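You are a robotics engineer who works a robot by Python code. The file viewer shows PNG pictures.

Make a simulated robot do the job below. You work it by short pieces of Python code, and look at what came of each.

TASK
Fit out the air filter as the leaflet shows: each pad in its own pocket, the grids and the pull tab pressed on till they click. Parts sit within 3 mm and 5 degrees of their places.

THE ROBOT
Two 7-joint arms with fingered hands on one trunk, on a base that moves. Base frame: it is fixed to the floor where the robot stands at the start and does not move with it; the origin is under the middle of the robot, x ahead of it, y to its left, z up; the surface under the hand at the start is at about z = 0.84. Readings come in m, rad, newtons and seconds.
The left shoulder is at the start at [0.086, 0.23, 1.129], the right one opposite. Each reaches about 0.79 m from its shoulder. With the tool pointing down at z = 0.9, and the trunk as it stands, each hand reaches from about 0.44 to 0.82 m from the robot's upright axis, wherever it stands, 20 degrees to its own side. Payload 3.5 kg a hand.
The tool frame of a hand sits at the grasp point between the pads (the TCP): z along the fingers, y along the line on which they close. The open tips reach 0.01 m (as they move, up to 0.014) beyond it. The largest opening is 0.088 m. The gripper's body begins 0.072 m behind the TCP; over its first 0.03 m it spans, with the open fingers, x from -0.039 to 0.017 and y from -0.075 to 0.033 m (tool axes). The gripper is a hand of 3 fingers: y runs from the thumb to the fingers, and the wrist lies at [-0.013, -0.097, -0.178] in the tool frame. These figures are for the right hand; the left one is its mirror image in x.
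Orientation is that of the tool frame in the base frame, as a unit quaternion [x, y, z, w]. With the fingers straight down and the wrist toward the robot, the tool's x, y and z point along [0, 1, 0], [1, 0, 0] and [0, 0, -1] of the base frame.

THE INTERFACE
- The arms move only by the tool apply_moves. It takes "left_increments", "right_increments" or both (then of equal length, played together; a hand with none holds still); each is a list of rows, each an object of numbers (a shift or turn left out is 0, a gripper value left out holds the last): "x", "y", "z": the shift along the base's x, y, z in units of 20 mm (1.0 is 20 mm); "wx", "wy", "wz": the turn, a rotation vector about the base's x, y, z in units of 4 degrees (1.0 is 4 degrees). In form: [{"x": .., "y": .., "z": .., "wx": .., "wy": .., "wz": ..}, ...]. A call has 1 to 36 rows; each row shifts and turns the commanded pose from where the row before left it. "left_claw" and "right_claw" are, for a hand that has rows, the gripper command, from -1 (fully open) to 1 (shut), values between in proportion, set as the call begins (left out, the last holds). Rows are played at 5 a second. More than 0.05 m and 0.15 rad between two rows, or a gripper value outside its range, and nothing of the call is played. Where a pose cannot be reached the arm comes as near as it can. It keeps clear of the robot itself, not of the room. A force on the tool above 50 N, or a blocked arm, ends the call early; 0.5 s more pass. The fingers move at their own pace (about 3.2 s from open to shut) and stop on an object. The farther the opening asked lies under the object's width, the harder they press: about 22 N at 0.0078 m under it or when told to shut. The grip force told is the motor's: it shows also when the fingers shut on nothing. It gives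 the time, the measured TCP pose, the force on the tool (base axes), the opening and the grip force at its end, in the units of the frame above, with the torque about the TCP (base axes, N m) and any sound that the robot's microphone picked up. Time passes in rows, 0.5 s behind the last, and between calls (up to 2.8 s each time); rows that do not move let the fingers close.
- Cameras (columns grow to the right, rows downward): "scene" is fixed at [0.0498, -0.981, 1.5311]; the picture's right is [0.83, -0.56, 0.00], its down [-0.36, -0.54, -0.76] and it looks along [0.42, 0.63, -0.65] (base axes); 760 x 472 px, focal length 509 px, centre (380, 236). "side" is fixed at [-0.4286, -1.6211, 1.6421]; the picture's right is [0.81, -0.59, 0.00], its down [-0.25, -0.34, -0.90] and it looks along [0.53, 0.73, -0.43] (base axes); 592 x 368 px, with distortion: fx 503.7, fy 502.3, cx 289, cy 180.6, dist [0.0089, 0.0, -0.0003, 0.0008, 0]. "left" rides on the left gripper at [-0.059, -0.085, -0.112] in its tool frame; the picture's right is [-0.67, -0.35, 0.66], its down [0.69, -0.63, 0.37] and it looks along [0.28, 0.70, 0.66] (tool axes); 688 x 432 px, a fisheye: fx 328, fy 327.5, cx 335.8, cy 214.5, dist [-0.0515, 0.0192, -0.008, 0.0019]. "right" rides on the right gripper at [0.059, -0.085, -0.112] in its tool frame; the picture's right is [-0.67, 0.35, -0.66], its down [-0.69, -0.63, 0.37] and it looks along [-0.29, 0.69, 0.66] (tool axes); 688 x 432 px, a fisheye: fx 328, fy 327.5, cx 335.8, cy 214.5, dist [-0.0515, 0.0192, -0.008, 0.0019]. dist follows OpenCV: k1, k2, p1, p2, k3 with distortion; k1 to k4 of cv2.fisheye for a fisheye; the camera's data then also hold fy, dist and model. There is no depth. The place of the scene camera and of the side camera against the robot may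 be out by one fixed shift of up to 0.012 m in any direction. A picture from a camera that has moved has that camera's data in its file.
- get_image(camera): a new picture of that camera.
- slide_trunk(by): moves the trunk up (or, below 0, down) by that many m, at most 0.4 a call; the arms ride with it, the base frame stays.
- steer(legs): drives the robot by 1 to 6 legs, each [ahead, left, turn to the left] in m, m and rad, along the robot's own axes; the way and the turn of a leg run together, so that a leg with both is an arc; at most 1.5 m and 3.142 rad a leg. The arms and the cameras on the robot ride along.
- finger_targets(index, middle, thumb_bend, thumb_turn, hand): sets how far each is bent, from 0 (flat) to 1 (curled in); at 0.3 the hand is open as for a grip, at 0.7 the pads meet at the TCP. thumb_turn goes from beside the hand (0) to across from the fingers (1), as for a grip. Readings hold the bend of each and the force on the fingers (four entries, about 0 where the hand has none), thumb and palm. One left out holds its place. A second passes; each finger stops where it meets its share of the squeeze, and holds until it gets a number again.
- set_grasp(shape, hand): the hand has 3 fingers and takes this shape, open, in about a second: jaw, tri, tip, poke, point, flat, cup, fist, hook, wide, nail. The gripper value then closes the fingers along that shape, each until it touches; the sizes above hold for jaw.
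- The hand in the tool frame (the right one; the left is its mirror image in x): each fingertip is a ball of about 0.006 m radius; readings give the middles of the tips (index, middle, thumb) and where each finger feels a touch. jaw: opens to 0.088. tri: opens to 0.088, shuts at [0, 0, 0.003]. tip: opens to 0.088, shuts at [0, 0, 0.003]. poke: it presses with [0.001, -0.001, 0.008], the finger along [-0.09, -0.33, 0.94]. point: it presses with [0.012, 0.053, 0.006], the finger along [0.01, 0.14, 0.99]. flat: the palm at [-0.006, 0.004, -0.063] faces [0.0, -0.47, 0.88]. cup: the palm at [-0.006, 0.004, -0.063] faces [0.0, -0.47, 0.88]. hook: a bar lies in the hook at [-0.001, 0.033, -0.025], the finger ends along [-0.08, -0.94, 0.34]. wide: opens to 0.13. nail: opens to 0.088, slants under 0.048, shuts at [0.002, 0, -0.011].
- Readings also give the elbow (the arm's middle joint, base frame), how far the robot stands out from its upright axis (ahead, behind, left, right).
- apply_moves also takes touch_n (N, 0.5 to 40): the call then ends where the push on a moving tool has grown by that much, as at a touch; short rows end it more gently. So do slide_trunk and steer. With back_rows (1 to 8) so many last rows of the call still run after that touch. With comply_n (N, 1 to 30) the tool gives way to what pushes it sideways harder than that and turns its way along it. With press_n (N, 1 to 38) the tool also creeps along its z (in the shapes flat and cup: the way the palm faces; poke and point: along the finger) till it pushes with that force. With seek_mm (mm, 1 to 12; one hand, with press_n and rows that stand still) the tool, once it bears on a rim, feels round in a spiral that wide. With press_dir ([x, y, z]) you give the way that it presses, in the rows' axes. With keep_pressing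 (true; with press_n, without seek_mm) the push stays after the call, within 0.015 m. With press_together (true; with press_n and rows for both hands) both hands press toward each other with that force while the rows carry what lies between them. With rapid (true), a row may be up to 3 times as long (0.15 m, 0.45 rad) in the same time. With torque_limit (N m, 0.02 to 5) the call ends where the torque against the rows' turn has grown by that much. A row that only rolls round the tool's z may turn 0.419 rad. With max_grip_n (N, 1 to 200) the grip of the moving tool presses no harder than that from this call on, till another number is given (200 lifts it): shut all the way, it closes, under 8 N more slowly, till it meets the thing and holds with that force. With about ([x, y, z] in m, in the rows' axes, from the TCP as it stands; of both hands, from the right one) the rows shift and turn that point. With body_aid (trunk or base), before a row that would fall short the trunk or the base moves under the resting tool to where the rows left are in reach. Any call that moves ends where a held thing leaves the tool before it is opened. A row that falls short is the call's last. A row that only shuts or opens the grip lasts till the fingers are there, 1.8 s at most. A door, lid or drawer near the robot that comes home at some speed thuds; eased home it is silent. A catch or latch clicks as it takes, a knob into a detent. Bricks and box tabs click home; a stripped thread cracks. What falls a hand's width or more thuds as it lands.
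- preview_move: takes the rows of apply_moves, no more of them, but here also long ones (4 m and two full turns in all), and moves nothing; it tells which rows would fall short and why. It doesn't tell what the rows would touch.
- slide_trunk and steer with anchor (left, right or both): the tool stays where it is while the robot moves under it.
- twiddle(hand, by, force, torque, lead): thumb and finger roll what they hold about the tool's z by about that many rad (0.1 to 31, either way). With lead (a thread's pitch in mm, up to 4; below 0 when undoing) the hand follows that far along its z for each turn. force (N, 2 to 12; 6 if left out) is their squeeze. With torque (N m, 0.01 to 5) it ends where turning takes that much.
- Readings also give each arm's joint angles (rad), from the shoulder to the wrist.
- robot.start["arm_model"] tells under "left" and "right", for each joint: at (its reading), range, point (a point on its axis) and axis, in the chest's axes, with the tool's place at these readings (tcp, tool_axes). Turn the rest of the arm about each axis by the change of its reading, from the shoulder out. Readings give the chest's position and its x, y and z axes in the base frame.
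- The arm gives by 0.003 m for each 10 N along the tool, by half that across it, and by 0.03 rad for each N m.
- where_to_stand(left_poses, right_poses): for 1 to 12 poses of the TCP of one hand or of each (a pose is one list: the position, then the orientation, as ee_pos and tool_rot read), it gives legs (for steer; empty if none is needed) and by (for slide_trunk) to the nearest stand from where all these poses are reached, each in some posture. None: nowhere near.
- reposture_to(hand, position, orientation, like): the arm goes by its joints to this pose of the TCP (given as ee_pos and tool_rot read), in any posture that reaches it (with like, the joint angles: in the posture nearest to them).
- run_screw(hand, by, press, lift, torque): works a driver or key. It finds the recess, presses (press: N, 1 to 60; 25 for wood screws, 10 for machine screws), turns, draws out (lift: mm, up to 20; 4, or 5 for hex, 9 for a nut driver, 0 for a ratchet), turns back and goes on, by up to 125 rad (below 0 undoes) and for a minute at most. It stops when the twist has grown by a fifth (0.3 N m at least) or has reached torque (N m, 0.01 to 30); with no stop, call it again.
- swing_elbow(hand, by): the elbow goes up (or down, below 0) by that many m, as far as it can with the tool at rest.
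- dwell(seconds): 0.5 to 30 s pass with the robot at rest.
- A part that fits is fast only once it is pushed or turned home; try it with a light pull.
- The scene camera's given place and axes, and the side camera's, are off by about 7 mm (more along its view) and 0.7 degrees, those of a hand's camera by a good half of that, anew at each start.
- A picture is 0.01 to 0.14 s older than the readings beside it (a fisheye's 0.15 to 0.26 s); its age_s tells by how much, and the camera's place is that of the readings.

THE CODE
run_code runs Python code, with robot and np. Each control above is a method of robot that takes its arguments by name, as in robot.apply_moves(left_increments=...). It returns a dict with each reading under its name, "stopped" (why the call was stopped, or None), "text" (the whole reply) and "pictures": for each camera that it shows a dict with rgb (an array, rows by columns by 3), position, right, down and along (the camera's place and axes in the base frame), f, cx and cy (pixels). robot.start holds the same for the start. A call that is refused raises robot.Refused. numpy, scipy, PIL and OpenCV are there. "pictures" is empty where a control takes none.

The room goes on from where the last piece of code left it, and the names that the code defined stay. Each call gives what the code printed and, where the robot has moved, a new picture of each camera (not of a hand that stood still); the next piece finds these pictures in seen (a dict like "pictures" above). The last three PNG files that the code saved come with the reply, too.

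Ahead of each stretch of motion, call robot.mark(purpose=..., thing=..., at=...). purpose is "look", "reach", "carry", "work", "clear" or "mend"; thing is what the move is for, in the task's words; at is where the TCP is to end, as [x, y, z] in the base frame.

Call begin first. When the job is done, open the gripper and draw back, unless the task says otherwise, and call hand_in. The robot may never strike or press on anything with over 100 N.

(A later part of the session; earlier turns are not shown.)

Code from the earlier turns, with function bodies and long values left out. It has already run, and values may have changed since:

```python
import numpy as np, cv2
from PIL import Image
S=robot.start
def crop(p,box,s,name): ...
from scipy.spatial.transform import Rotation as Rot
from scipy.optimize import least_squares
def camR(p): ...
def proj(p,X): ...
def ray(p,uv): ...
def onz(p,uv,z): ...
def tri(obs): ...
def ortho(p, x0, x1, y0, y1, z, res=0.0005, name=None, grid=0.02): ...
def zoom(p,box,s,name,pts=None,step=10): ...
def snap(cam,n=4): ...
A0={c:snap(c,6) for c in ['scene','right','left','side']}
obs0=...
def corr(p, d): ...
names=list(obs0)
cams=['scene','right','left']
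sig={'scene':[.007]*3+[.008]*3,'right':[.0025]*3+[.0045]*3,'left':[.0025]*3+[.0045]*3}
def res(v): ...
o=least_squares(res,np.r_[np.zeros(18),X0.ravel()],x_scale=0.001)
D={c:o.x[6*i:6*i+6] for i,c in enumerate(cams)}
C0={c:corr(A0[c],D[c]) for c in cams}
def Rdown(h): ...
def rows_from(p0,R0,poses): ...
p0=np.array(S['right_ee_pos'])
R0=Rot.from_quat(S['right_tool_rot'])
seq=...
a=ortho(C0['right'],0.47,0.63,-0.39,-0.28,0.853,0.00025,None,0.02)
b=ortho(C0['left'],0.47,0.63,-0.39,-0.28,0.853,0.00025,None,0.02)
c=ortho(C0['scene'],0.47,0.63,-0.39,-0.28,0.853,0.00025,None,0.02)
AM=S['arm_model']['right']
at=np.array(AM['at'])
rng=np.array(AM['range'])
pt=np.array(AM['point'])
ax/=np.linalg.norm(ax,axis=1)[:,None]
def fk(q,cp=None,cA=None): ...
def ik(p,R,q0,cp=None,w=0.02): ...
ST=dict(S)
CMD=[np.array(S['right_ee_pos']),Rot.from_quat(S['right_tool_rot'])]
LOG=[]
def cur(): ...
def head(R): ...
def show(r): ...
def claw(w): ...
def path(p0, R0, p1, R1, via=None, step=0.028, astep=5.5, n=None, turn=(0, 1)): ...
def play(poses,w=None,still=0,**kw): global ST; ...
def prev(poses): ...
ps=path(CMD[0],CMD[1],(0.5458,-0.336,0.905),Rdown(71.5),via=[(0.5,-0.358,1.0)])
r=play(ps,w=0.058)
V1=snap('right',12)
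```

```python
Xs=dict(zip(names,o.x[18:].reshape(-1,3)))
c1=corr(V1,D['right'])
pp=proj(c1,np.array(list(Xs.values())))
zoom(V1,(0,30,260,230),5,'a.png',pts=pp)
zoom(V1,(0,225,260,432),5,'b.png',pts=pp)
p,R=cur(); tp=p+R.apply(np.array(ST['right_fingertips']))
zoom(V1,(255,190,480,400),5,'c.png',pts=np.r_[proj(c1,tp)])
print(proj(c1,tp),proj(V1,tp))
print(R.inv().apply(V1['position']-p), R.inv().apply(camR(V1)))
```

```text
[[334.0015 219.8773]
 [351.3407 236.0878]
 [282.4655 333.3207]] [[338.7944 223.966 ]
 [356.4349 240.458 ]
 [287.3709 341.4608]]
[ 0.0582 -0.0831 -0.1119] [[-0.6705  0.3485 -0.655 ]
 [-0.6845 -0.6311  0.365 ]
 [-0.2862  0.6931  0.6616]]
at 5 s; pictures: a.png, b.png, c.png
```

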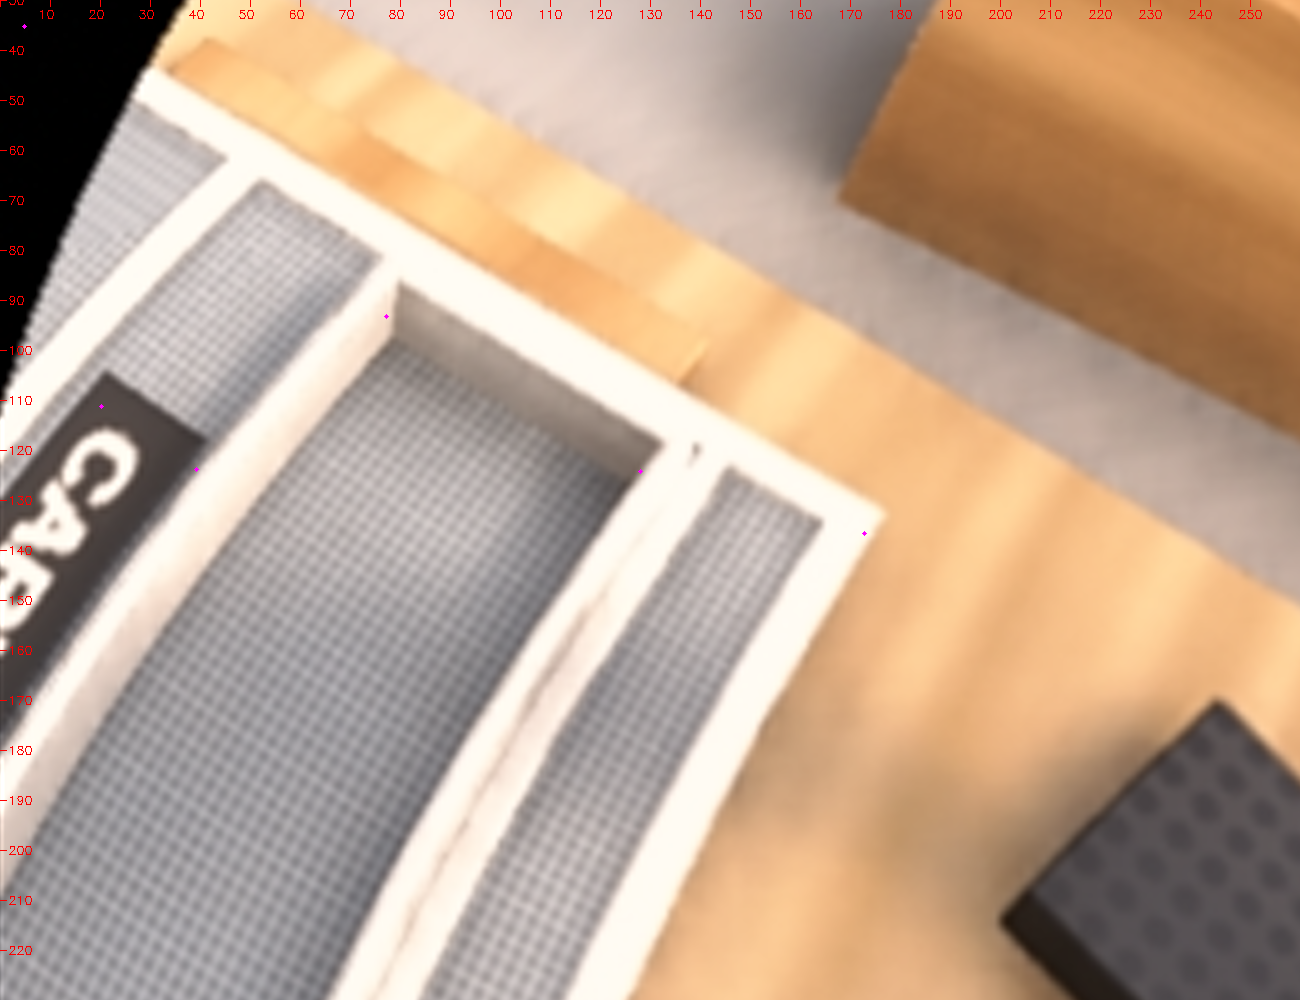

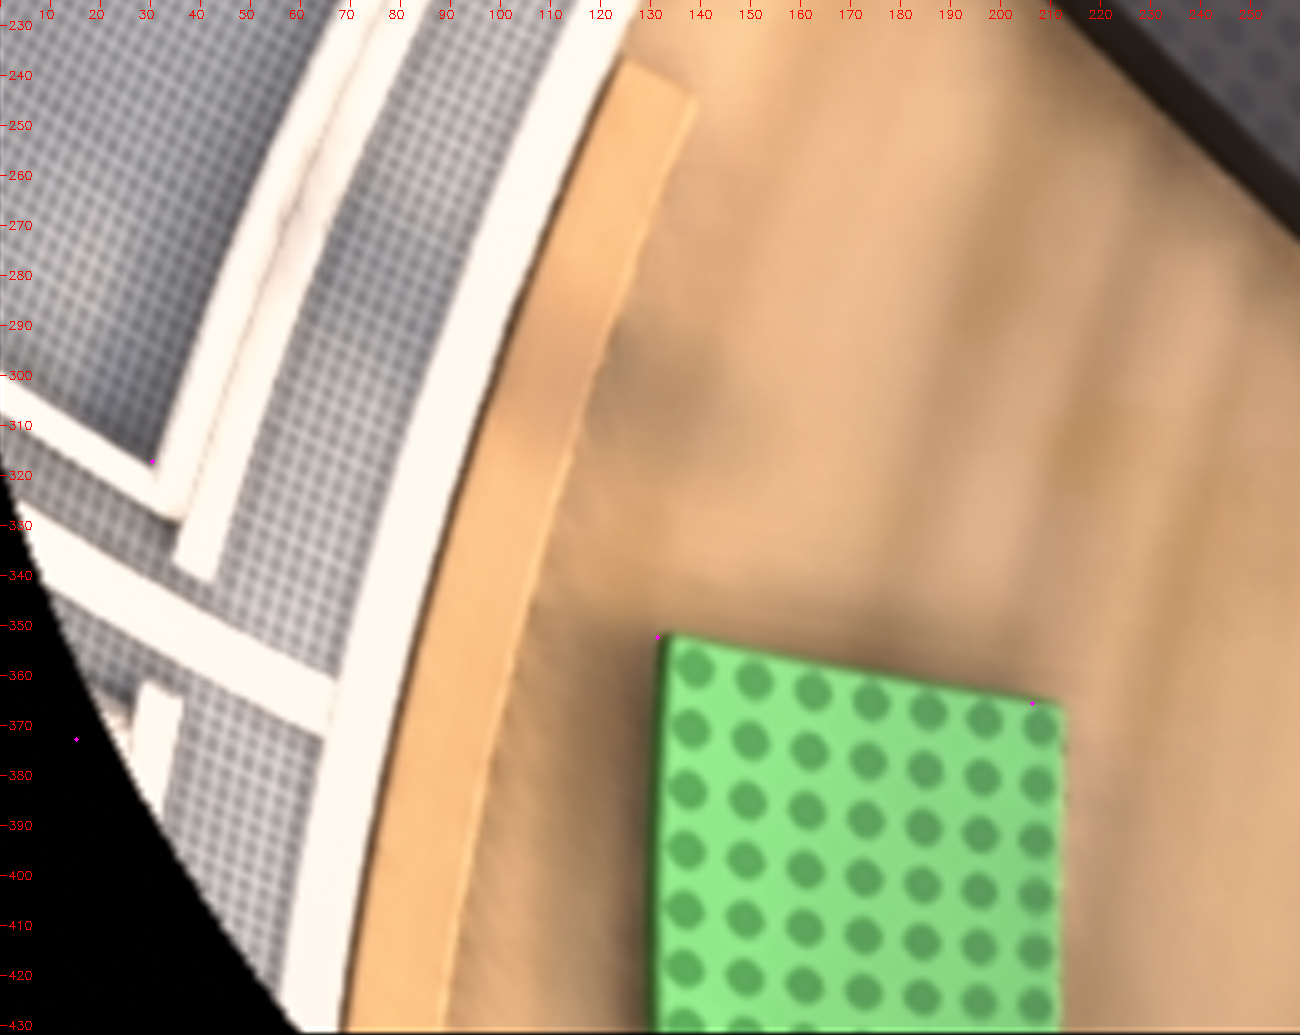

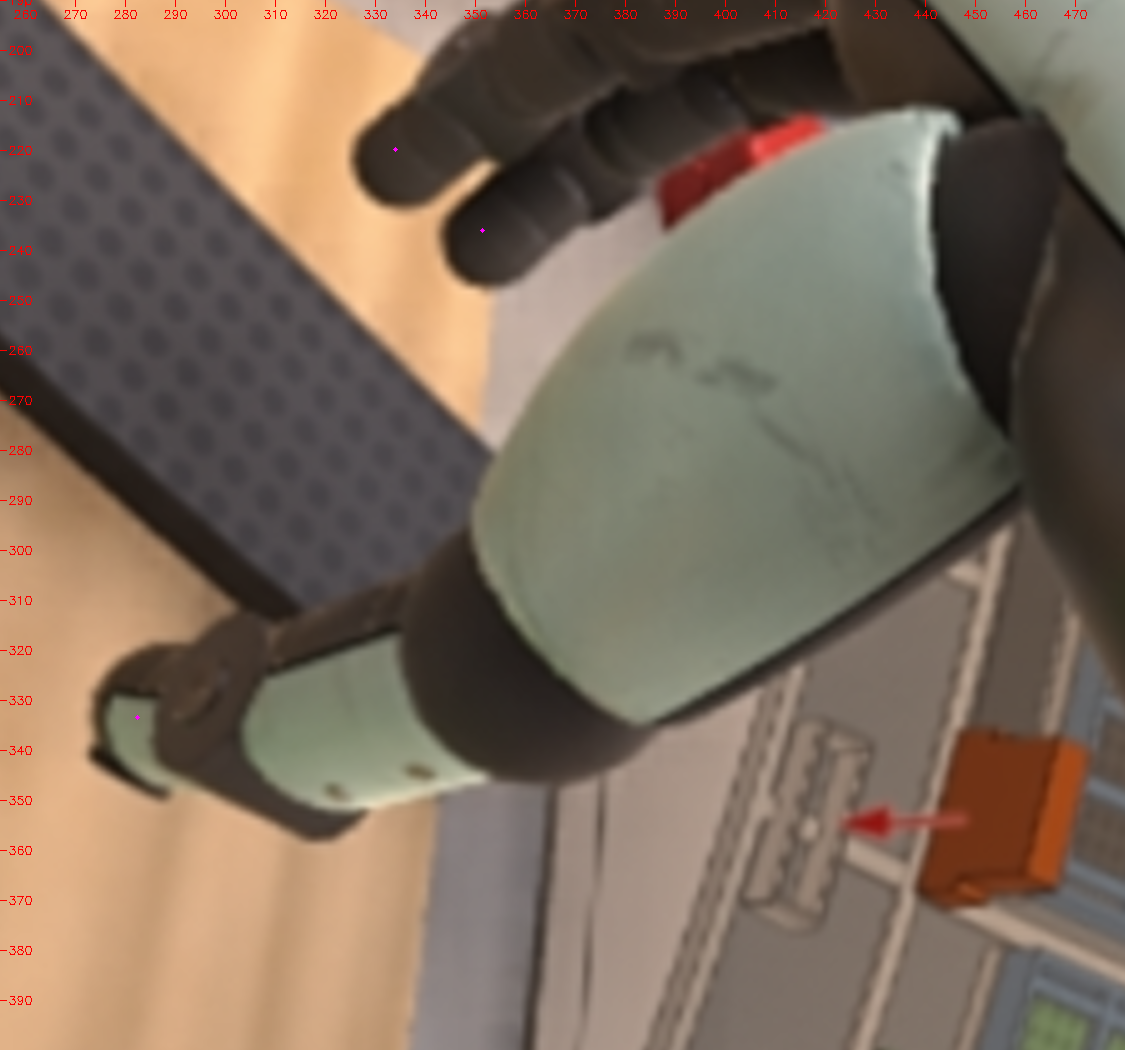

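```python
L1=snap('left',2)
print(A0['left']['position'],L1['position']); print(camR(A0['left']));print(camR(L1))
for p,st,h in [(A0['left'],S,'left'),(L1,ST,'left'),(A0['right'],S,'right'),(V1,ST,'right'),(ST['pictures']['right'],ST,'right'),(seen['right'],ST,'right')]:
    R=Rot.from_quat(st[h+'_tool_rot']); print(h,p['position'],st[h+'_ee_pos'],R.inv().apply(p['position']-np.array(st[h+'_ee_pos'])), camR(p)@(np.array(st[h+'_ee_pos'])-p['position']))
print(fk(np.array(ST['right_joint angles']),np.array(ST['chest position']),np.array(ST['chest axes']).T)[:2])
```

```text
[ 0.3465 -0.1424  1.2852] [ 0.3469 -0.1424  1.2853]
[[-0.3479 -0.6701 -0.6556]
 [-0.6302  0.6849 -0.3657]
 [ 0.6941  0.2859 -0.6606]]
[[-0.3485 -0.6695 -0.656 ]
 [-0.6306  0.6853 -0.3644]
 [ 0.6935  0.2866 -0.661 ]]
Traceback (most recent call last):
  File "code10", line 4, in <module>
    for p,st,h in [(A0['left'],S,'left'),(L1,ST,'left'),(A0['right'],S,'right'),(V1,ST,'right'),(ST['pictures']['right'],ST,'right'),(seen['right'],ST,'right')]:
                                                                                                 ~~~~~~~~~~~~~~^^^^^^^^^
KeyError: 'right'
at 5 s; pictures: none, as the robot has not moved
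```

```python
for p,st,h in [(A0['left'],S,'left'),(L1,ST,'left'),(A0['right'],S,'right'),(V1,ST,'right')]:
    R=Rot.from_quat(st[h+'_tool_rot']); print(h,p['position'],st[h+'_ee_pos'],R.inv().apply(p['position']-np.array(st[h+'_ee_pos'])), camR(p)@(np.array(st[h+'_ee_pos'])-p['position']))
print(fk(np.array(ST['right_joint angles']),np.array(ST['chest position']),np.array(ST['chest axes']).T)[:2])
```

```text
left [ 0.3465 -0.1424  1.2852] [0.43, -0.0853, 1.1757] [-0.0573 -0.0837 -0.1093] [0.0045 0.0265 0.1466]
left [ 0.3469 -0.1424  1.2853] [0.4302, -0.0853, 1.1759] [-0.0569 -0.0835 -0.1094] [0.0045 0.0265 0.1464]
right [ 0.225  -0.391   1.2611] [0.3096, -0.4517, 1.1476] [ 0.0611 -0.0848 -0.1131] [-0.004   0.0299  0.1511]
right [ 0.4632 -0.3964  1.0203] [0.5451, -0.3359, 0.9087] [ 0.0582 -0.0831 -0.1119] [-0.0053  0.0282  0.1483]
(array([ 0.5421, -0.3341,  0.911 ]), array([[-0.9474,  0.32  ,  0.0047],
       [ 0.32  ,  0.9474, -0.0012],
       [-0.0048,  0.0003, -1.    ]]))
at 5 s; pictures: none, as the robot has not moved
```

```python
MP=np.array([0.059,-0.085,-0.112]); MR=np.array([[-0.6705,0.3485,-0.655],[-0.6845,-0.6311,0.365],[-0.2862,0.6931,0.6616]]); u_,s_,vt_=np.linalg.svd(MR); MR=u_@vt_
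def toolcam(p):
    q=dict(p); q['position']=MP; q['right'],q['down'],q['along']=MR; return q
def tcp_of(p):
    R=camR(p).T@MR; return np.array(p['position'])-R@MP, Rot.from_matrix(R)
VIEWS={'scene':(A0['scene'],'scene'),'right':(A0['right'],'right'),'left':(A0['left'],'left'),'v1':(V1,'right')}
OBS={k:dict(v) for k,v in obs0.items()}
OBS['B1']=dict(scene=(375.3,230.8),right=(176.3,154.3),left=(585.3,181))
OBS['B2']=dict(scene=(380,243),right=(186.6,176.5),left=(606.7,168))
OBS['T1']=dict(scene=(380.3,246.7),right=(185.8,180.3),left=(607,171.3))
for k,uv in dict(F1=(177.3,132.6),L2=(21,104.2),P1=(133,118.6),P2=(79.8,85.7),P4=(30.6,319.3),G2=(134,351.6),G1=(213,365.5),B1=(243.6,169.6),B2=(206,207.5),T1=(199.8,213.8)).items(): OBS[k]['v1']=uv
TIPS=[((0.0041,0.0345,0.0037),(335.3,222)),((-0.0094,0.0343,0.0028),(353.3,237.5))]
def bundle(groups=('F','L','PQ','GB','S'),verbose=True):
    global D,XS,DV
    nm=[n for n in OBS if len(OBS[n])>1]; vs=list(VIEWS); hv=[v for v in vs if VIEWS[v][1]=='right']
    X0=np.array([tri([(VIEWS[v][0],uv) for v,uv in OBS[n].items()])[0] for n in nm])
    k0=18+6*len(hv)
    per={v:([i for i,n in enumerate(nm) if v in OBS[n]],np.array([OBS[n][v] for n in nm if v in OBS[n]])) for v in vs}
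    def camsof(x):
        C={}
        for v in vs:
            p,c=VIEWS[v]; i=cams.index(c); d=x[6*i:6*i+6].copy()
            if v in hv: j=hv.index(v); d=d+x[18+6*j:24+6*j]
            C[v]=corr(p,d)
        return C
    def res(x):
        C=camsof(x); X=x[k0:].reshape(-1,3); r=[]
        for v in vs: r.append(((proj(C[v],X[per[v][0]])-per[v][1])/0.5).ravel())
        for i,c in enumerate(cams): r.append(x[6*i:6*i+6]/sig[c])
        r.append((x[18:k0].reshape(-1,6)/np.array([.0004]*3+[.001]*3)).ravel())
        tc=corr(toolcam(V1),x[6:12])
        for t,uv in TIPS: r.append((proj(tc,np.array(t))-uv)/1.5)
        for g in groups:
            z=np.array([p[2] for n,p in zip(nm,X) if n[0] in g]); r.append((z-z.mean())/0.0002)
        return np.concatenate(r)
    o=least_squares(res,np.r_[np.zeros(k0),X0.ravel()],x_scale=0.001,loss='soft_l1',f_scale=2)
    cov=np.linalg.inv(o.jac.T@o.jac); sd=np.sqrt(np.diag(cov))
    D={c:o.x[6*i:6*i+6] for i,c in enumerate(cams)}; XS=dict(zip(nm,o.x[k0:].reshape(-1,3))); DV=camsof(o.x)
    print('cost',o.cost,len(o.fun)); print(o.x[:k0].reshape(-1,6)); print('sd right',sd[6:12],'sd pt',sd[k0:k0+3])
    if verbose:
        for n in nm: print(n,XS[n],{v:tuple(np.round(proj(DV[v],XS[n])-uv,1).tolist()) for v,uv in OBS[n].items()})
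bundle()
print(tcp_of(V1)[0],tcp_of(A0['right'])[0])
ortho(DV['v1'],0.36,0.62,-0.43,-0.25,XS['B1'][2],0.00025,'a.png',0.02)
```

```text
cost 548.8664275438284 222
[[-0.0141  0.004   0.03    0.0198  0.011  -0.0213]
 [ 0.0019  0.0025 -0.0016  0.0145  0.0041  0.0112]
 [-0.0021 -0.0021  0.0054  0.0035 -0.0046 -0.0025]
 [ 0.0003 -0.0002 -0.0001  0.0018  0.0006 -0.0013]
 [-0.0004 -0.      0.0001 -0.0007 -0.0005  0.002 ]]
sd right [0.0008 0.0011 0.0016 0.0045 0.0031 0.0042] sd pt [0.001  0.001  0.0016]
F1 [ 0.457  -0.2664  0.8628] {'scene': (0.5, 2.4), 'right': (0.2, 1.7), 'left': (0.5, 0.6), 'v1': (1.0, -0.3)}
F2 [ 0.2897 -0.2665  0.8627] {'scene': (-0.3, -0.6), 'right': (-0.4, 0.4), 'left': (-0.3, -0.7)}
F3 [ 0.2903 -0.5601  0.8627] {'scene': (-0.5, -0.6), 'right': (0.7, 0.1)}
F4 [ 0.458  -0.5584  0.8628] {'scene': (0.2, 0.7), 'right': (-0.5, -0.3)}
L1 [ 0.375  -0.3064  0.8627] {'scene': (0.3, 0.2), 'right': (0.1, 0.1), 'left': (-0.1, 0.3)}
L2 [ 0.3565 -0.3072  0.8626] {'scene': (0.7, 0.3), 'right': (0.3, 0.1), 'left': (0.3, -0.1), 'v1': (0.1, -0.5)}
L3 [ 0.3565 -0.3745  0.8626] {'scene': (0.2, -0.0), 'right': (-0.1, -0.1), 'left': (0.2, 0.0)}
L4 [ 0.375  -0.3746  0.8627] {'scene': (0.0, 0.3), 'right': (0.1, 0.2), 'left': (-0.5, 0.3)}
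P1 [ 0.4293 -0.2821  0.8728] {'scene': (0.7, 0.9), 'right': (0.1, 0.7), 'left': (0.5, -0.6), 'v1': (0.5, -1.0)}
P2 [ 0.3871 -0.2819  0.8728] {'scene': (-0.3, 0.6), 'right': (0.2, 0.4), 'left': (0.5, -0.5), 'v1': (0.5, -0.4)}
P3 [ 0.387  -0.3996  0.8729] {'scene': (0.2, 0.8), 'right': (-0.1, 0.1), 'left': (-0.6, 0.2)}
P4 [ 0.4299 -0.4002  0.8729] {'scene': (1.2, 1.2), 'right': (0.8, -0.3), 'left': (-0.0, 0.1), 'v1': (-0.1, -0.3)}
G1 [ 0.5168 -0.386   0.8744] {'scene': (-1.5, -0.1), 'right': (0.1, 0.9), 'left': (2.4, -0.4), 'v1': (0.6, -0.2)}
G2 [ 0.4794 -0.3924  0.8744] {'scene': (-0.6, -2.2), 'right': (1.1, 0.4), 'left': (1.2, -0.4), 'v1': (0.2, -0.2)}
G3 [ 0.4993 -0.504   0.8744] {'scene': (-0.9, -2.0), 'right': (0.7, 0.3), 'left': (0.1, -0.3)}
G4 [ 0.5379 -0.5001  0.8744] {'scene': (-0.2, -0.8), 'right': (0.9, -0.4), 'left': (1.0, 0.1)}
Q1 [ 0.4286 -0.427   0.8729] {'scene': (0.3, 1.0), 'right': (-0.4, -0.3)}
Q2 [ 0.3874 -0.4261  0.8729] {'scene': (-0.2, 0.1), 'right': (0.1, -0.1)}
Q3 [ 0.3868 -0.5444  0.8729] {'scene': (-0.3, 0.2), 'right': (0.2, -0.2)}
Q4 [ 0.4297 -0.5441  0.8729] {'scene': (0.2, 0.7), 'right': (-0.3, -0.3)}
S1 [ 0.3146 -0.3938  0.8687] {'scene': (0.0, 0.3), 'right': (-0.1, -0.1)}
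S2 [ 0.3034 -0.3936  0.8687] {'scene': (0.1, -0.0), 'right': (-0.1, 0.1)}
S3 [ 0.3032 -0.433   0.8686] {'scene': (-0.0, -0.4), 'right': (0.1, 0.2)}
S4 [ 0.3144 -0.4328  0.8687] {'scene': (-0.0, 0.1), 'right': (-0.0, -0.0)}
B1 [ 0.504  -0.2837  0.8747] {'scene': (0.7, -5.6), 'right': (-1.3, -9.6), 'left': (-9.1, 1.4), 'v1': (-2.7, 10.8)}
B2 [ 0.4923 -0.3164  0.8746] {'scene': (0.1, -7.2), 'right': (-2.1, -12.3), 'left': (-10.9, 3.0), 'v1': (-1.0, 10.1)}
T1 [ 0.4879 -0.3189  0.879 ] {'scene': (-1.3, -11.2), 'right': (-1.2, -14.8), 'left': (-7.9, -1.3), 'v1': (-1.0, 0.6)}
[ 0.5464 -0.3344  0.9086] [ 0.3101 -0.4497  1.1491]
at 5 s; pictures: a.png
```

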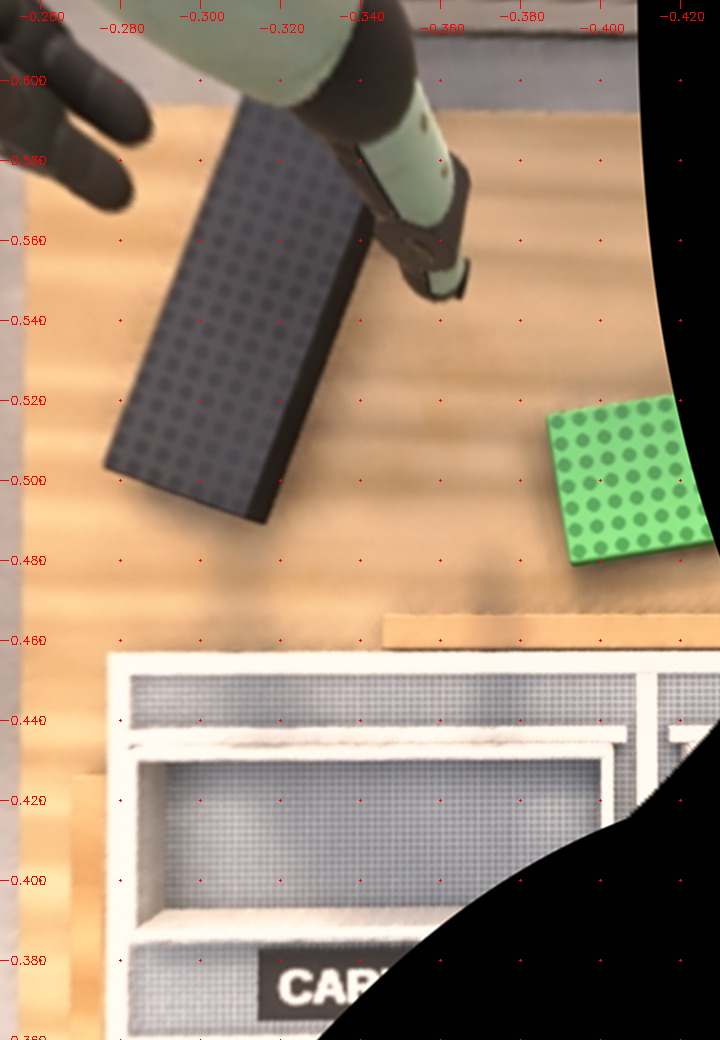

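```python
SC1=snap('scene',4); L1=snap('left',12)
a=zoom(A0['scene'],(350,190,480,310),5,None); b=zoom(SC1,(350,190,480,310),5,None)
Image.fromarray(np.hstack([a,b])).save('a.png')
a=zoom(A0['left'],(510,70,660,220),4.5,None); b=zoom(L1,(510,70,660,220),4.5,None)
Image.fromarray(np.hstack([a,b])).save('b.png')
for k in ('B1','B2','T1'): OBS[k].pop('v1')
bundle()
z=XS['B1'][2]
ims=[ortho(c,0.47,0.63,-0.38,-0.26,z,0.00025,None,0.02) for c in (DV['v1'],corr(L1,D['left']),corr(SC1,D['scene']))]
Image.fromarray(np.hstack(ims)).save('c.png')
```

```text
cost 36.14788028279281 216
[[-0.0071 -0.0088  0.013  -0.0001  0.004  -0.0051]
 [ 0.0011  0.0002 -0.0057  0.0009  0.0069  0.0004]
 [-0.0003 -0.0012  0.0035 -0.0021 -0.0041 -0.0011]
 [ 0.0002 -0.0002 -0.0001  0.0004  0.0003  0.0002]
 [-0.0004  0.0001  0.     -0.0002 -0.0002 -0.0002]]
sd right [0.0008 0.0009 0.0016 0.0031 0.0032 0.0029] sd pt [0.0009 0.0009 0.0015]
F1 [ 0.4547 -0.2665  0.8596] {'scene': (0.0, 0.8), 'right': (0.1, -0.1), 'left': (-0.3, 0.2), 'v1': (-0.0, 0.0)}
F2 [ 0.2849 -0.2674  0.8595] {'scene': (-0.0, -0.3), 'right': (-0.4, 0.3), 'left': (-0.3, -0.4)}
F3 [ 0.2846 -0.5652  0.8595] {'scene': (-0.3, -0.3), 'right': (0.4, 0.0)}
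F4 [ 0.4545 -0.5648  0.8595] {'scene': (0.1, -0.1), 'right': (-0.1, 0.1)}
L1 [ 0.371  -0.3079  0.8588] {'scene': (0.2, 0.0), 'right': (0.1, -0.0), 'left': (0.1, 0.2)}
L2 [ 0.3522 -0.308   0.8588] {'scene': (0.4, 0.0), 'right': (-0.1, -0.3), 'left': (0.3, 0.3), 'v1': (-0.0, 0.1)}
L3 [ 0.3524 -0.3767  0.8587] {'scene': (0.1, -0.2), 'right': (-0.1, -0.2), 'left': (0.5, -0.1)}
L4 [ 0.371  -0.3768  0.8588] {'scene': (-0.1, 0.1), 'right': (0.1, 0.0), 'left': (-0.1, 0.1)}
P1 [ 0.4263 -0.2821  0.869 ] {'scene': (0.1, -0.1), 'right': (-0.2, -0.6), 'left': (-0.1, -0.5), 'v1': (-0.3, -0.1)}
P2 [ 0.3833 -0.2821  0.8691] {'scene': (-0.8, 0.1), 'right': (-0.3, -0.4), 'left': (0.1, -0.1), 'v1': (0.0, 0.4)}
P3 [ 0.3833 -0.4021  0.8691] {'scene': (-0.1, 0.5), 'right': (-0.1, 0.0), 'left': (-0.3, -0.1)}
P4 [ 0.4265 -0.403   0.869 ] {'scene': (0.7, 0.6), 'right': (0.9, -0.4), 'left': (0.4, -0.5), 'v1': (-0.1, -0.5)}
G1 [ 0.5196 -0.388   0.864 ] {'scene': (-0.5, -0.2), 'right': (0.0, -0.0), 'left': (-0.1, -0.3), 'v1': (-0.0, 0.1)}
G2 [ 0.479  -0.3949  0.864 ] {'scene': (-0.4, -1.3), 'right': (0.3, 0.7), 'left': (0.1, 0.6), 'v1': (0.2, 0.1)}
G3 [ 0.4994 -0.5101  0.864 ] {'scene': (-0.1, -0.8), 'right': (0.0, 1.0), 'left': (-0.4, -0.1)}
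G4 [ 0.5389 -0.5056  0.864 ] {'scene': (0.4, -0.2), 'right': (0.0, -0.1), 'left': (0.3, 0.3)}
Q1 [ 0.4253 -0.4305  0.8691] {'scene': (0.1, 0.5), 'right': (-0.1, -0.2)}
Q2 [ 0.3837 -0.4293  0.869 ] {'scene': (-0.3, -0.1), 'right': (0.3, -0.0)}
Q3 [ 0.383  -0.5497  0.869 ] {'scene': (-0.3, 0.1), 'right': (0.2, -0.1)}
Q4 [ 0.4264 -0.5497  0.8691] {'scene': (0.1, 0.2), 'right': (-0.2, -0.1)}
S1 [ 0.3097 -0.3961  0.8658] {'scene': (0.0, 0.3), 'right': (-0.1, -0.1)}
S2 [ 0.2984 -0.3957  0.8658] {'scene': (0.2, -0.0), 'right': (-0.1, 0.0)}
S3 [ 0.2981 -0.4357  0.8658] {'scene': (-0.0, -0.3), 'right': (0.1, 0.2)}
S4 [ 0.3095 -0.4356  0.8658] {'scene': (-0.0, 0.0), 'right': (0.0, -0.0)}
B1 [ 0.4944 -0.2974  0.864 ] {'scene': (0.3, 0.1), 'right': (-0.3, 0.1), 'left': (-0.1, 0.0)}
B2 [ 0.481  -0.3342  0.864 ] {'scene': (0.2, 0.1), 'right': (0.3, 0.2), 'left': (-0.2, 0.5)}
T1 [ 0.4807 -0.3355  0.8554] {'scene': (0.1, 0.1), 'right': (-0.3, -0.1), 'left': (0.1, -0.2)}
at 5 s; pictures: a.png, b.png, c.png
```

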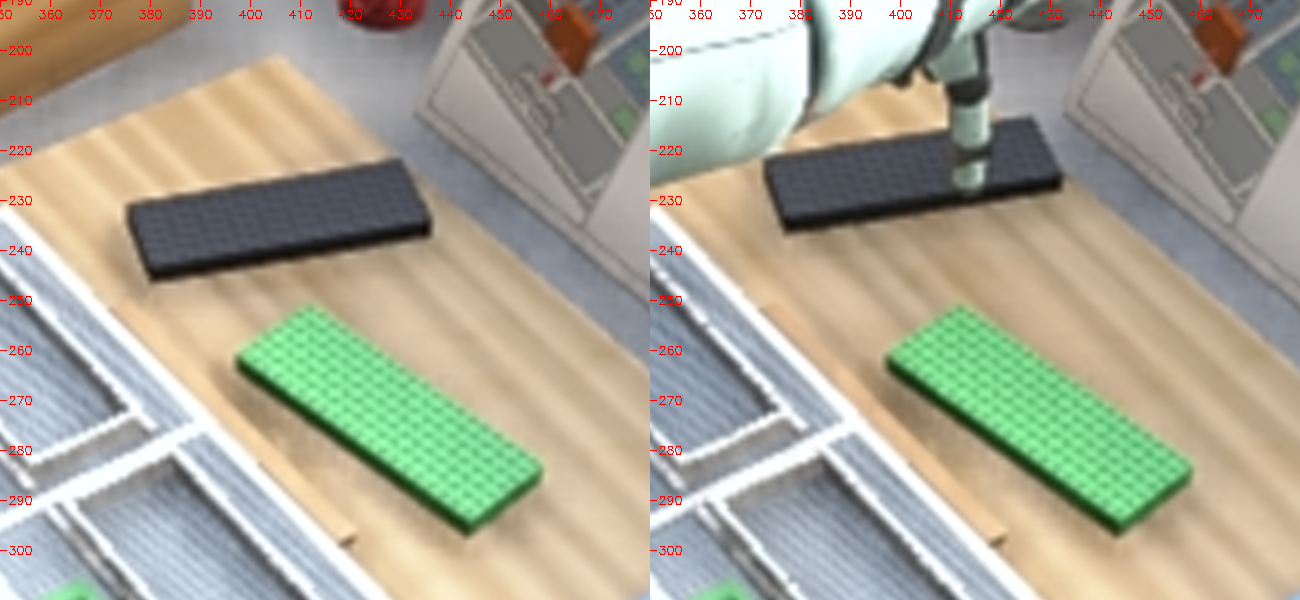

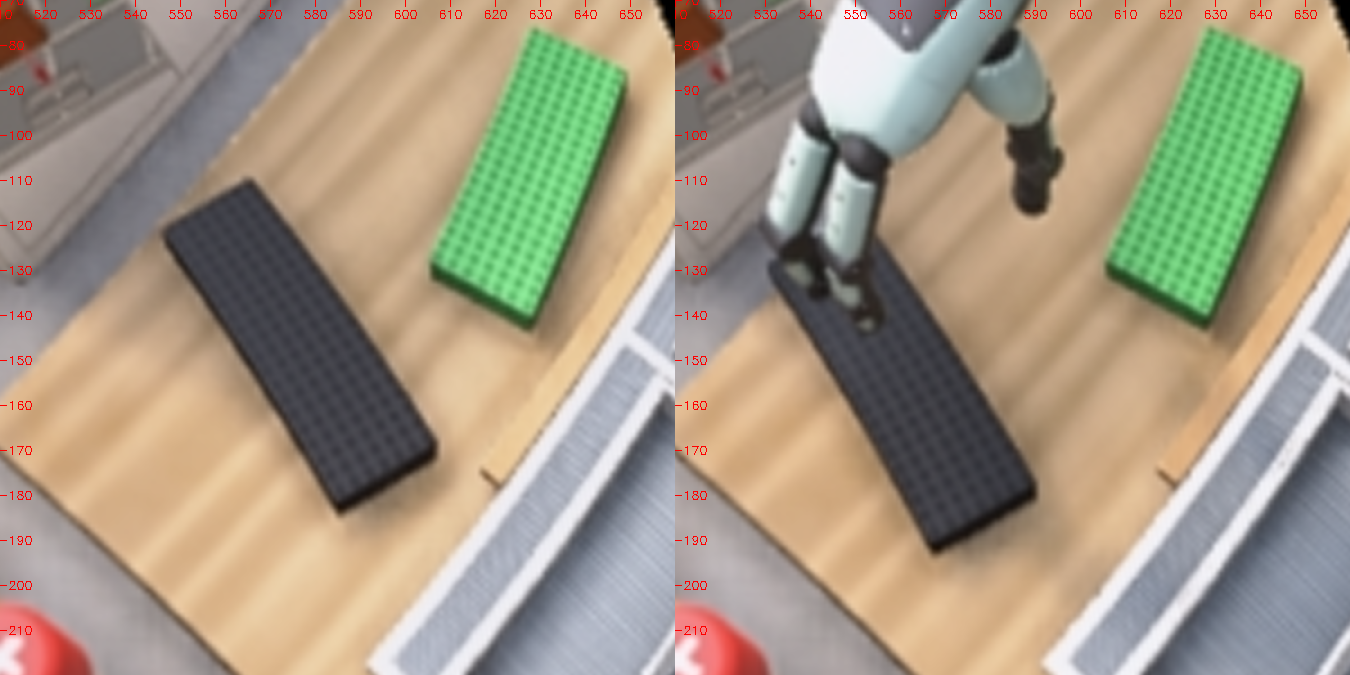

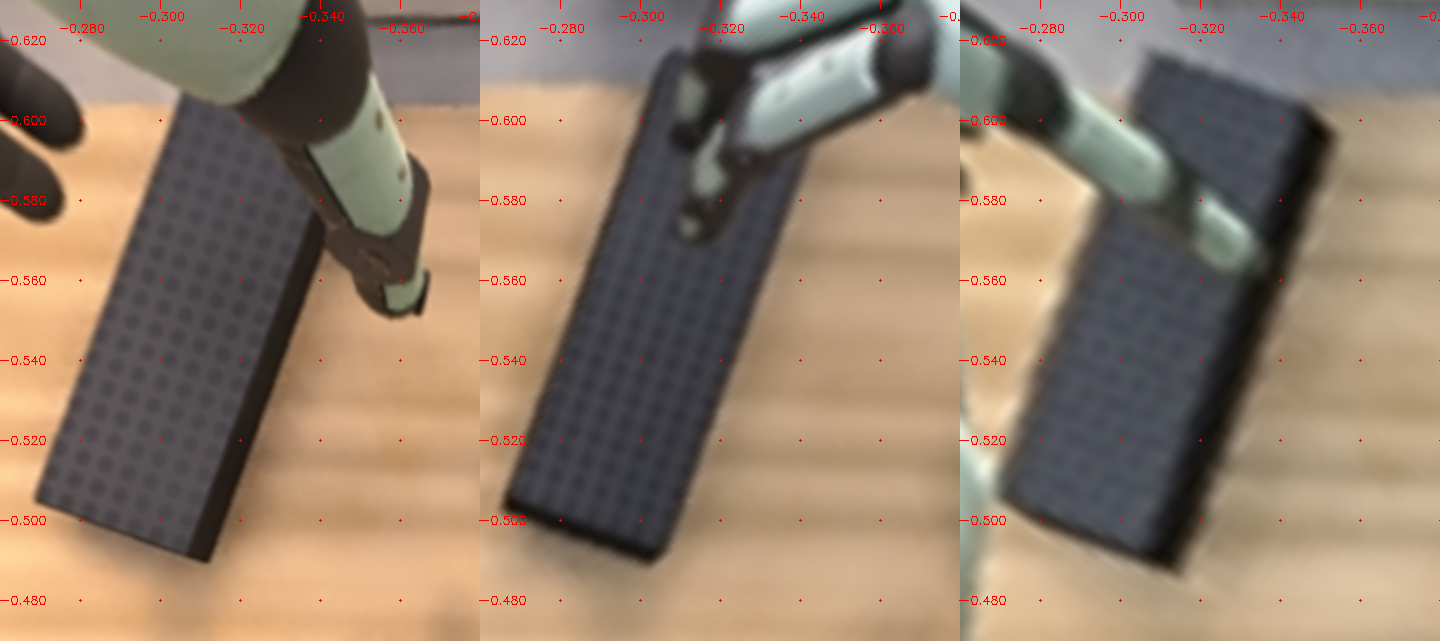

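```python
p,R=tcp_of(V1); tp=p+R.apply(np.array(ST['right_fingertips']))
a=zoom(L1,(525,90,605,155),9,None,pts=proj(corr(L1,D['left']),tp)); b=zoom(SC1,(385,175,445,240),9,None,pts=proj(corr(SC1,D['scene']),tp))
Image.fromarray(np.hstack([a,b])).save('a.png')
b1=onz(DV['v1'],(243.6,169.6),0.864); b2=onz(DV['v1'],(206,207.5),0.864); b3=onz(DV['v1'],(353.5,279.3),0.864)
print(b1,b2,b3,np.linalg.norm(b1-b2),np.degrees(np.arctan2(*(b3-b1)[[1,0]])))
for z in (0.854,0.855,0.856,0.857): print(z,onz(DV['v1'],(199.8,213.8),z))
for z in (0.857,0.858,0.859,0.860): print(z,onz(DV['v1'],(78.6,97.6),z))
print(np.linalg.norm(XS['G1']-XS['G2']),np.linalg.norm(XS['G1']-XS['G4']),np.linalg.norm(XS['G3']-XS['G2']))
```

```text
[ 0.5047 -0.2683  0.864 ] [ 0.4913 -0.3061  0.864 ] [ 0.6067 -0.3045  0.864 ] 0.04009627080169694 -19.528076102252125
0.854 [ 0.491  -0.3061  0.854 ]
0.855 [ 0.4909 -0.3067  0.855 ]
0.856 [ 0.4907 -0.3072  0.856 ]
0.857 [ 0.4905 -0.3078  0.857 ]
0.857 [ 0.3828 -0.2809  0.857 ]
0.858 [ 0.3833 -0.2816  0.858 ]
0.859 [ 0.3837 -0.2823  0.859 ]
0.86 [ 0.3842 -0.283   0.86  ]
0.04122699315489432 0.11920889243691757 0.11701300298865497
at 5 s; pictures: a.png
```

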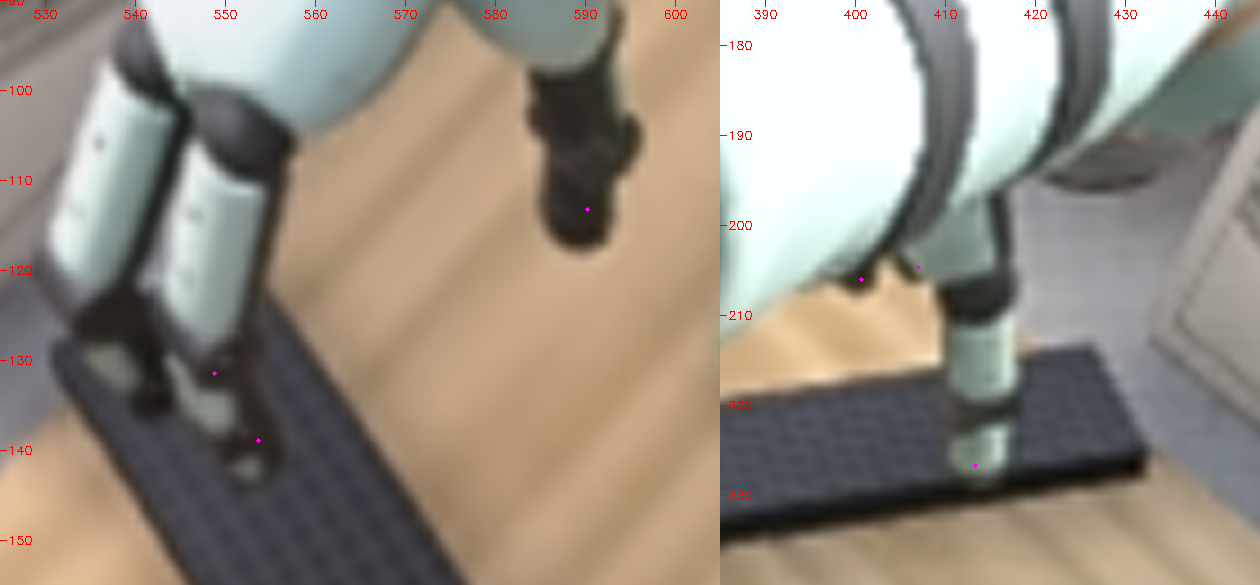

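```python
OFF=tcp_of(V1)[0]-CMD[0]; print(OFF)
def go(p,R,via=None,w=None,still=0,pk={},**kw):
    ps=path(CMD[0],CMD[1],np.array(p)-OFF,R,via=[np.array(v)-OFF for v in via] if via else None,**pk)
    return play(ps,w=w,still=still,**kw)
def look(n=12,upd=True):
    global OFF
    V=snap('right',n); p,R=tcp_of(V); V['st']={k:v for k,v in ST.items() if k!='pictures'}
    print('true tcp',p,'head %.2f'%head(R),'zax',R.as_matrix()[:,2],'off',p-CMD[0],'cam-ee',p-cur()[0])
    if upd: OFF=p-CMD[0]
    return V
robot.mark(purpose='reach',thing='carbon pad',at=[0.554,-0.307,0.866])
go((0.5536,-0.3065,0.872),Rdown(70.5),via=[(0.5536,-0.3065,0.903)],pk=dict(step=0.012))
V2=look(); c=corr(V2,D['right'])
zoom(V2,(0,0,688,432),2,'a.png',step=50,pts=proj(c,np.array(list(XS.values()))))
ortho(c,0.40,0.63,-0.42,-0.24,0.864,0.00025,'b.png',0.02)
```

```text
[0.0006 0.0016 0.0036]
t 6.2 stopped None pos [ 0.5522 -0.307   0.8712] head 70.42 zax [-0.0039  0.0007 -1.    ] F [-0.1, 0.5, -0.1] T [-0.02, -0.03, -0.03] w 0.0597 gf 0.1
  tips [[0.0041, 0.0345, 0.0037], [-0.0094, 0.0343, 0.0028], [0.0001, -0.0361, 0.0029]] ff [0.0, 0.0, 0.1, 0.1, 0.0, 0.1] q [1.407, 1.377, -1.408, 1.485, 2.574, -1.061, -0.822]
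  extra {"right joints allow a turn about the tool's z of": [0.524, -1.047]}
true tcp [ 0.5528 -0.3067  0.8731] head 70.42 zax [-0.0022  0.0017 -1.    ] off [-0.0002  0.0014  0.0047] cam-ee [0.0006 0.0003 0.0019]
at 6 s; pictures: scene, right, side, a.png, b.png
```

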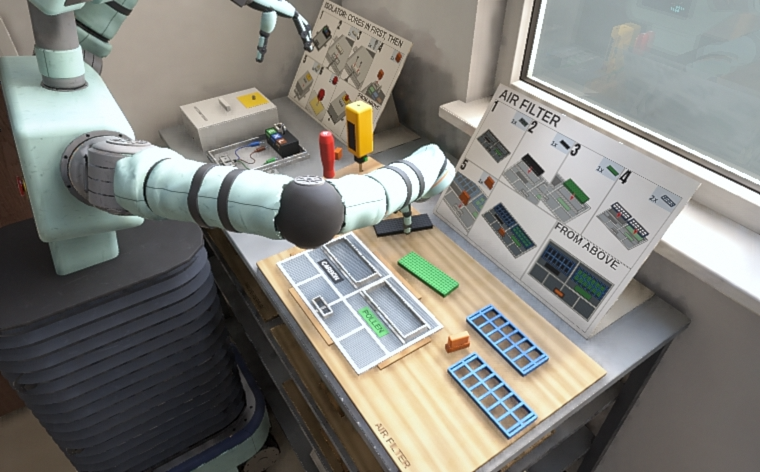

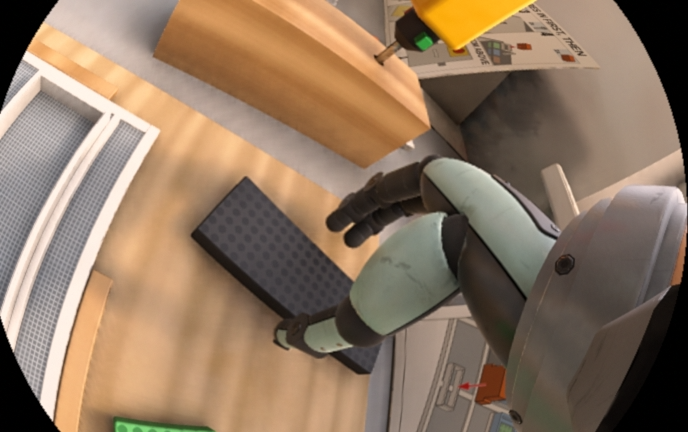

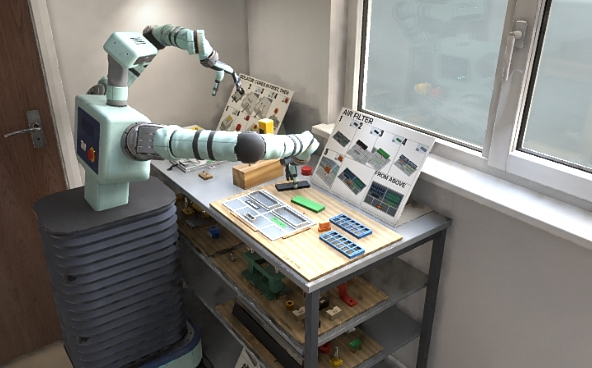

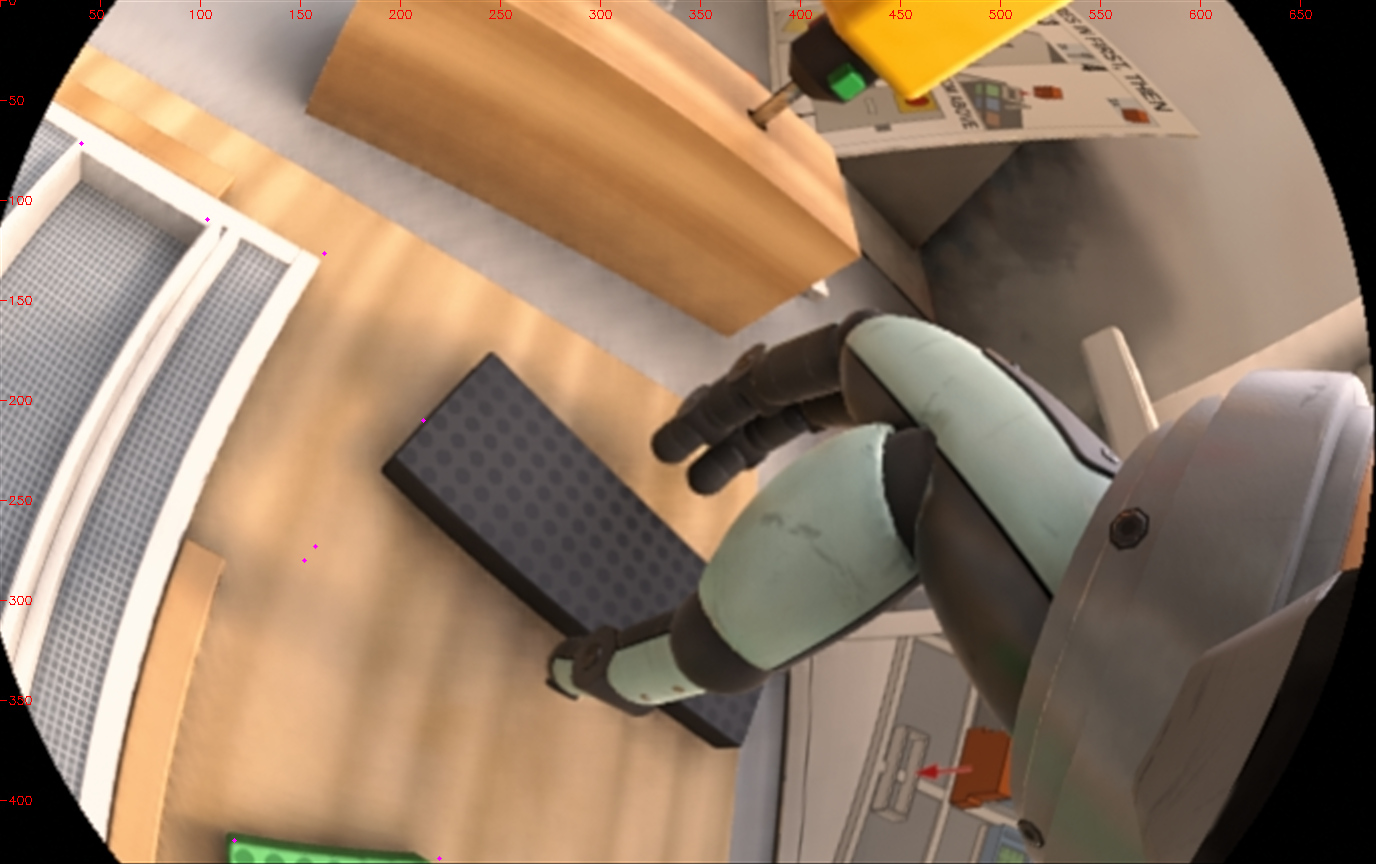

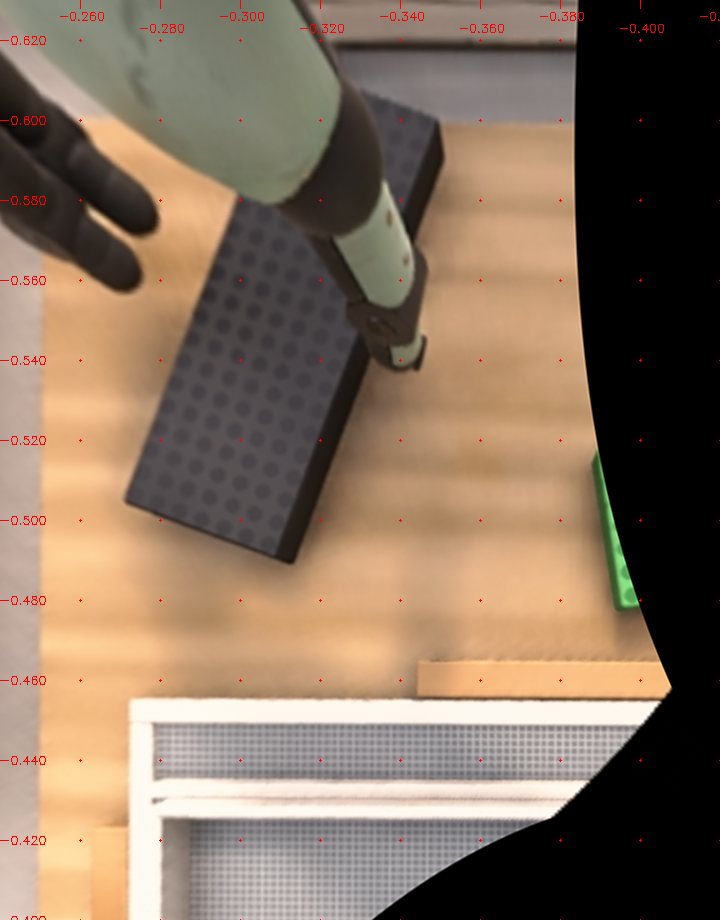

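```python
V2b=look(upd=False); print(V2['age_s'],V2b['age_s'],V2['sd'],V2b['sd'],V1['sd'])
g=lambda p,b:cv2.cvtColor(p['rgb'],cv2.COLOR_RGB2GRAY).astype(np.float32)[b[1]:b[3],b[0]:b[2]]
print(cv2.phaseCorrelate(g(V2,(40,60,280,280)),g(V2b,(40,60,280,280))))
c=corr(V2b,D['right'])
zoom(V2b,(20,50,280,260),5,'a.png',pts=proj(c,np.array(list(XS.values()))))
L2=snap('left',12); SC2=snap('scene',3)
p,R=tcp_of(V2b); tp=p+R.apply(np.array(ST['right_fingertips']))
a=zoom(L2,(510,105,590,180),9,None,pts=proj(corr(L2,D['left']),tp)); b=zoom(SC2,(380,180,440,255),9,None,pts=proj(corr(SC2,D['scene']),tp))
Image.fromarray(np.hstack([a,b])).save('b.png')
print(L2['position'],ST['chest position'],ST['robot x, y, heading'])
```

```text
true tcp [ 0.5528 -0.3067  0.8731] head 70.42 zax [-0.0022  0.0017 -1.    ] off [-0.0002  0.0014  0.0047] cam-ee [0.0006 0.0003 0.0019]
0.189 0.189 5.398079896924615 4.5209874155201675 5.028444025325974
((0.007464861600766426, 0.503410039325928), 0.989195174853007)
[ 0.3468 -0.1425  1.2854] [0.0312, -0.0025, 1.1048] [0.0019, -0.0032, -0.003]
at 6 s; pictures: a.png, b.png
```

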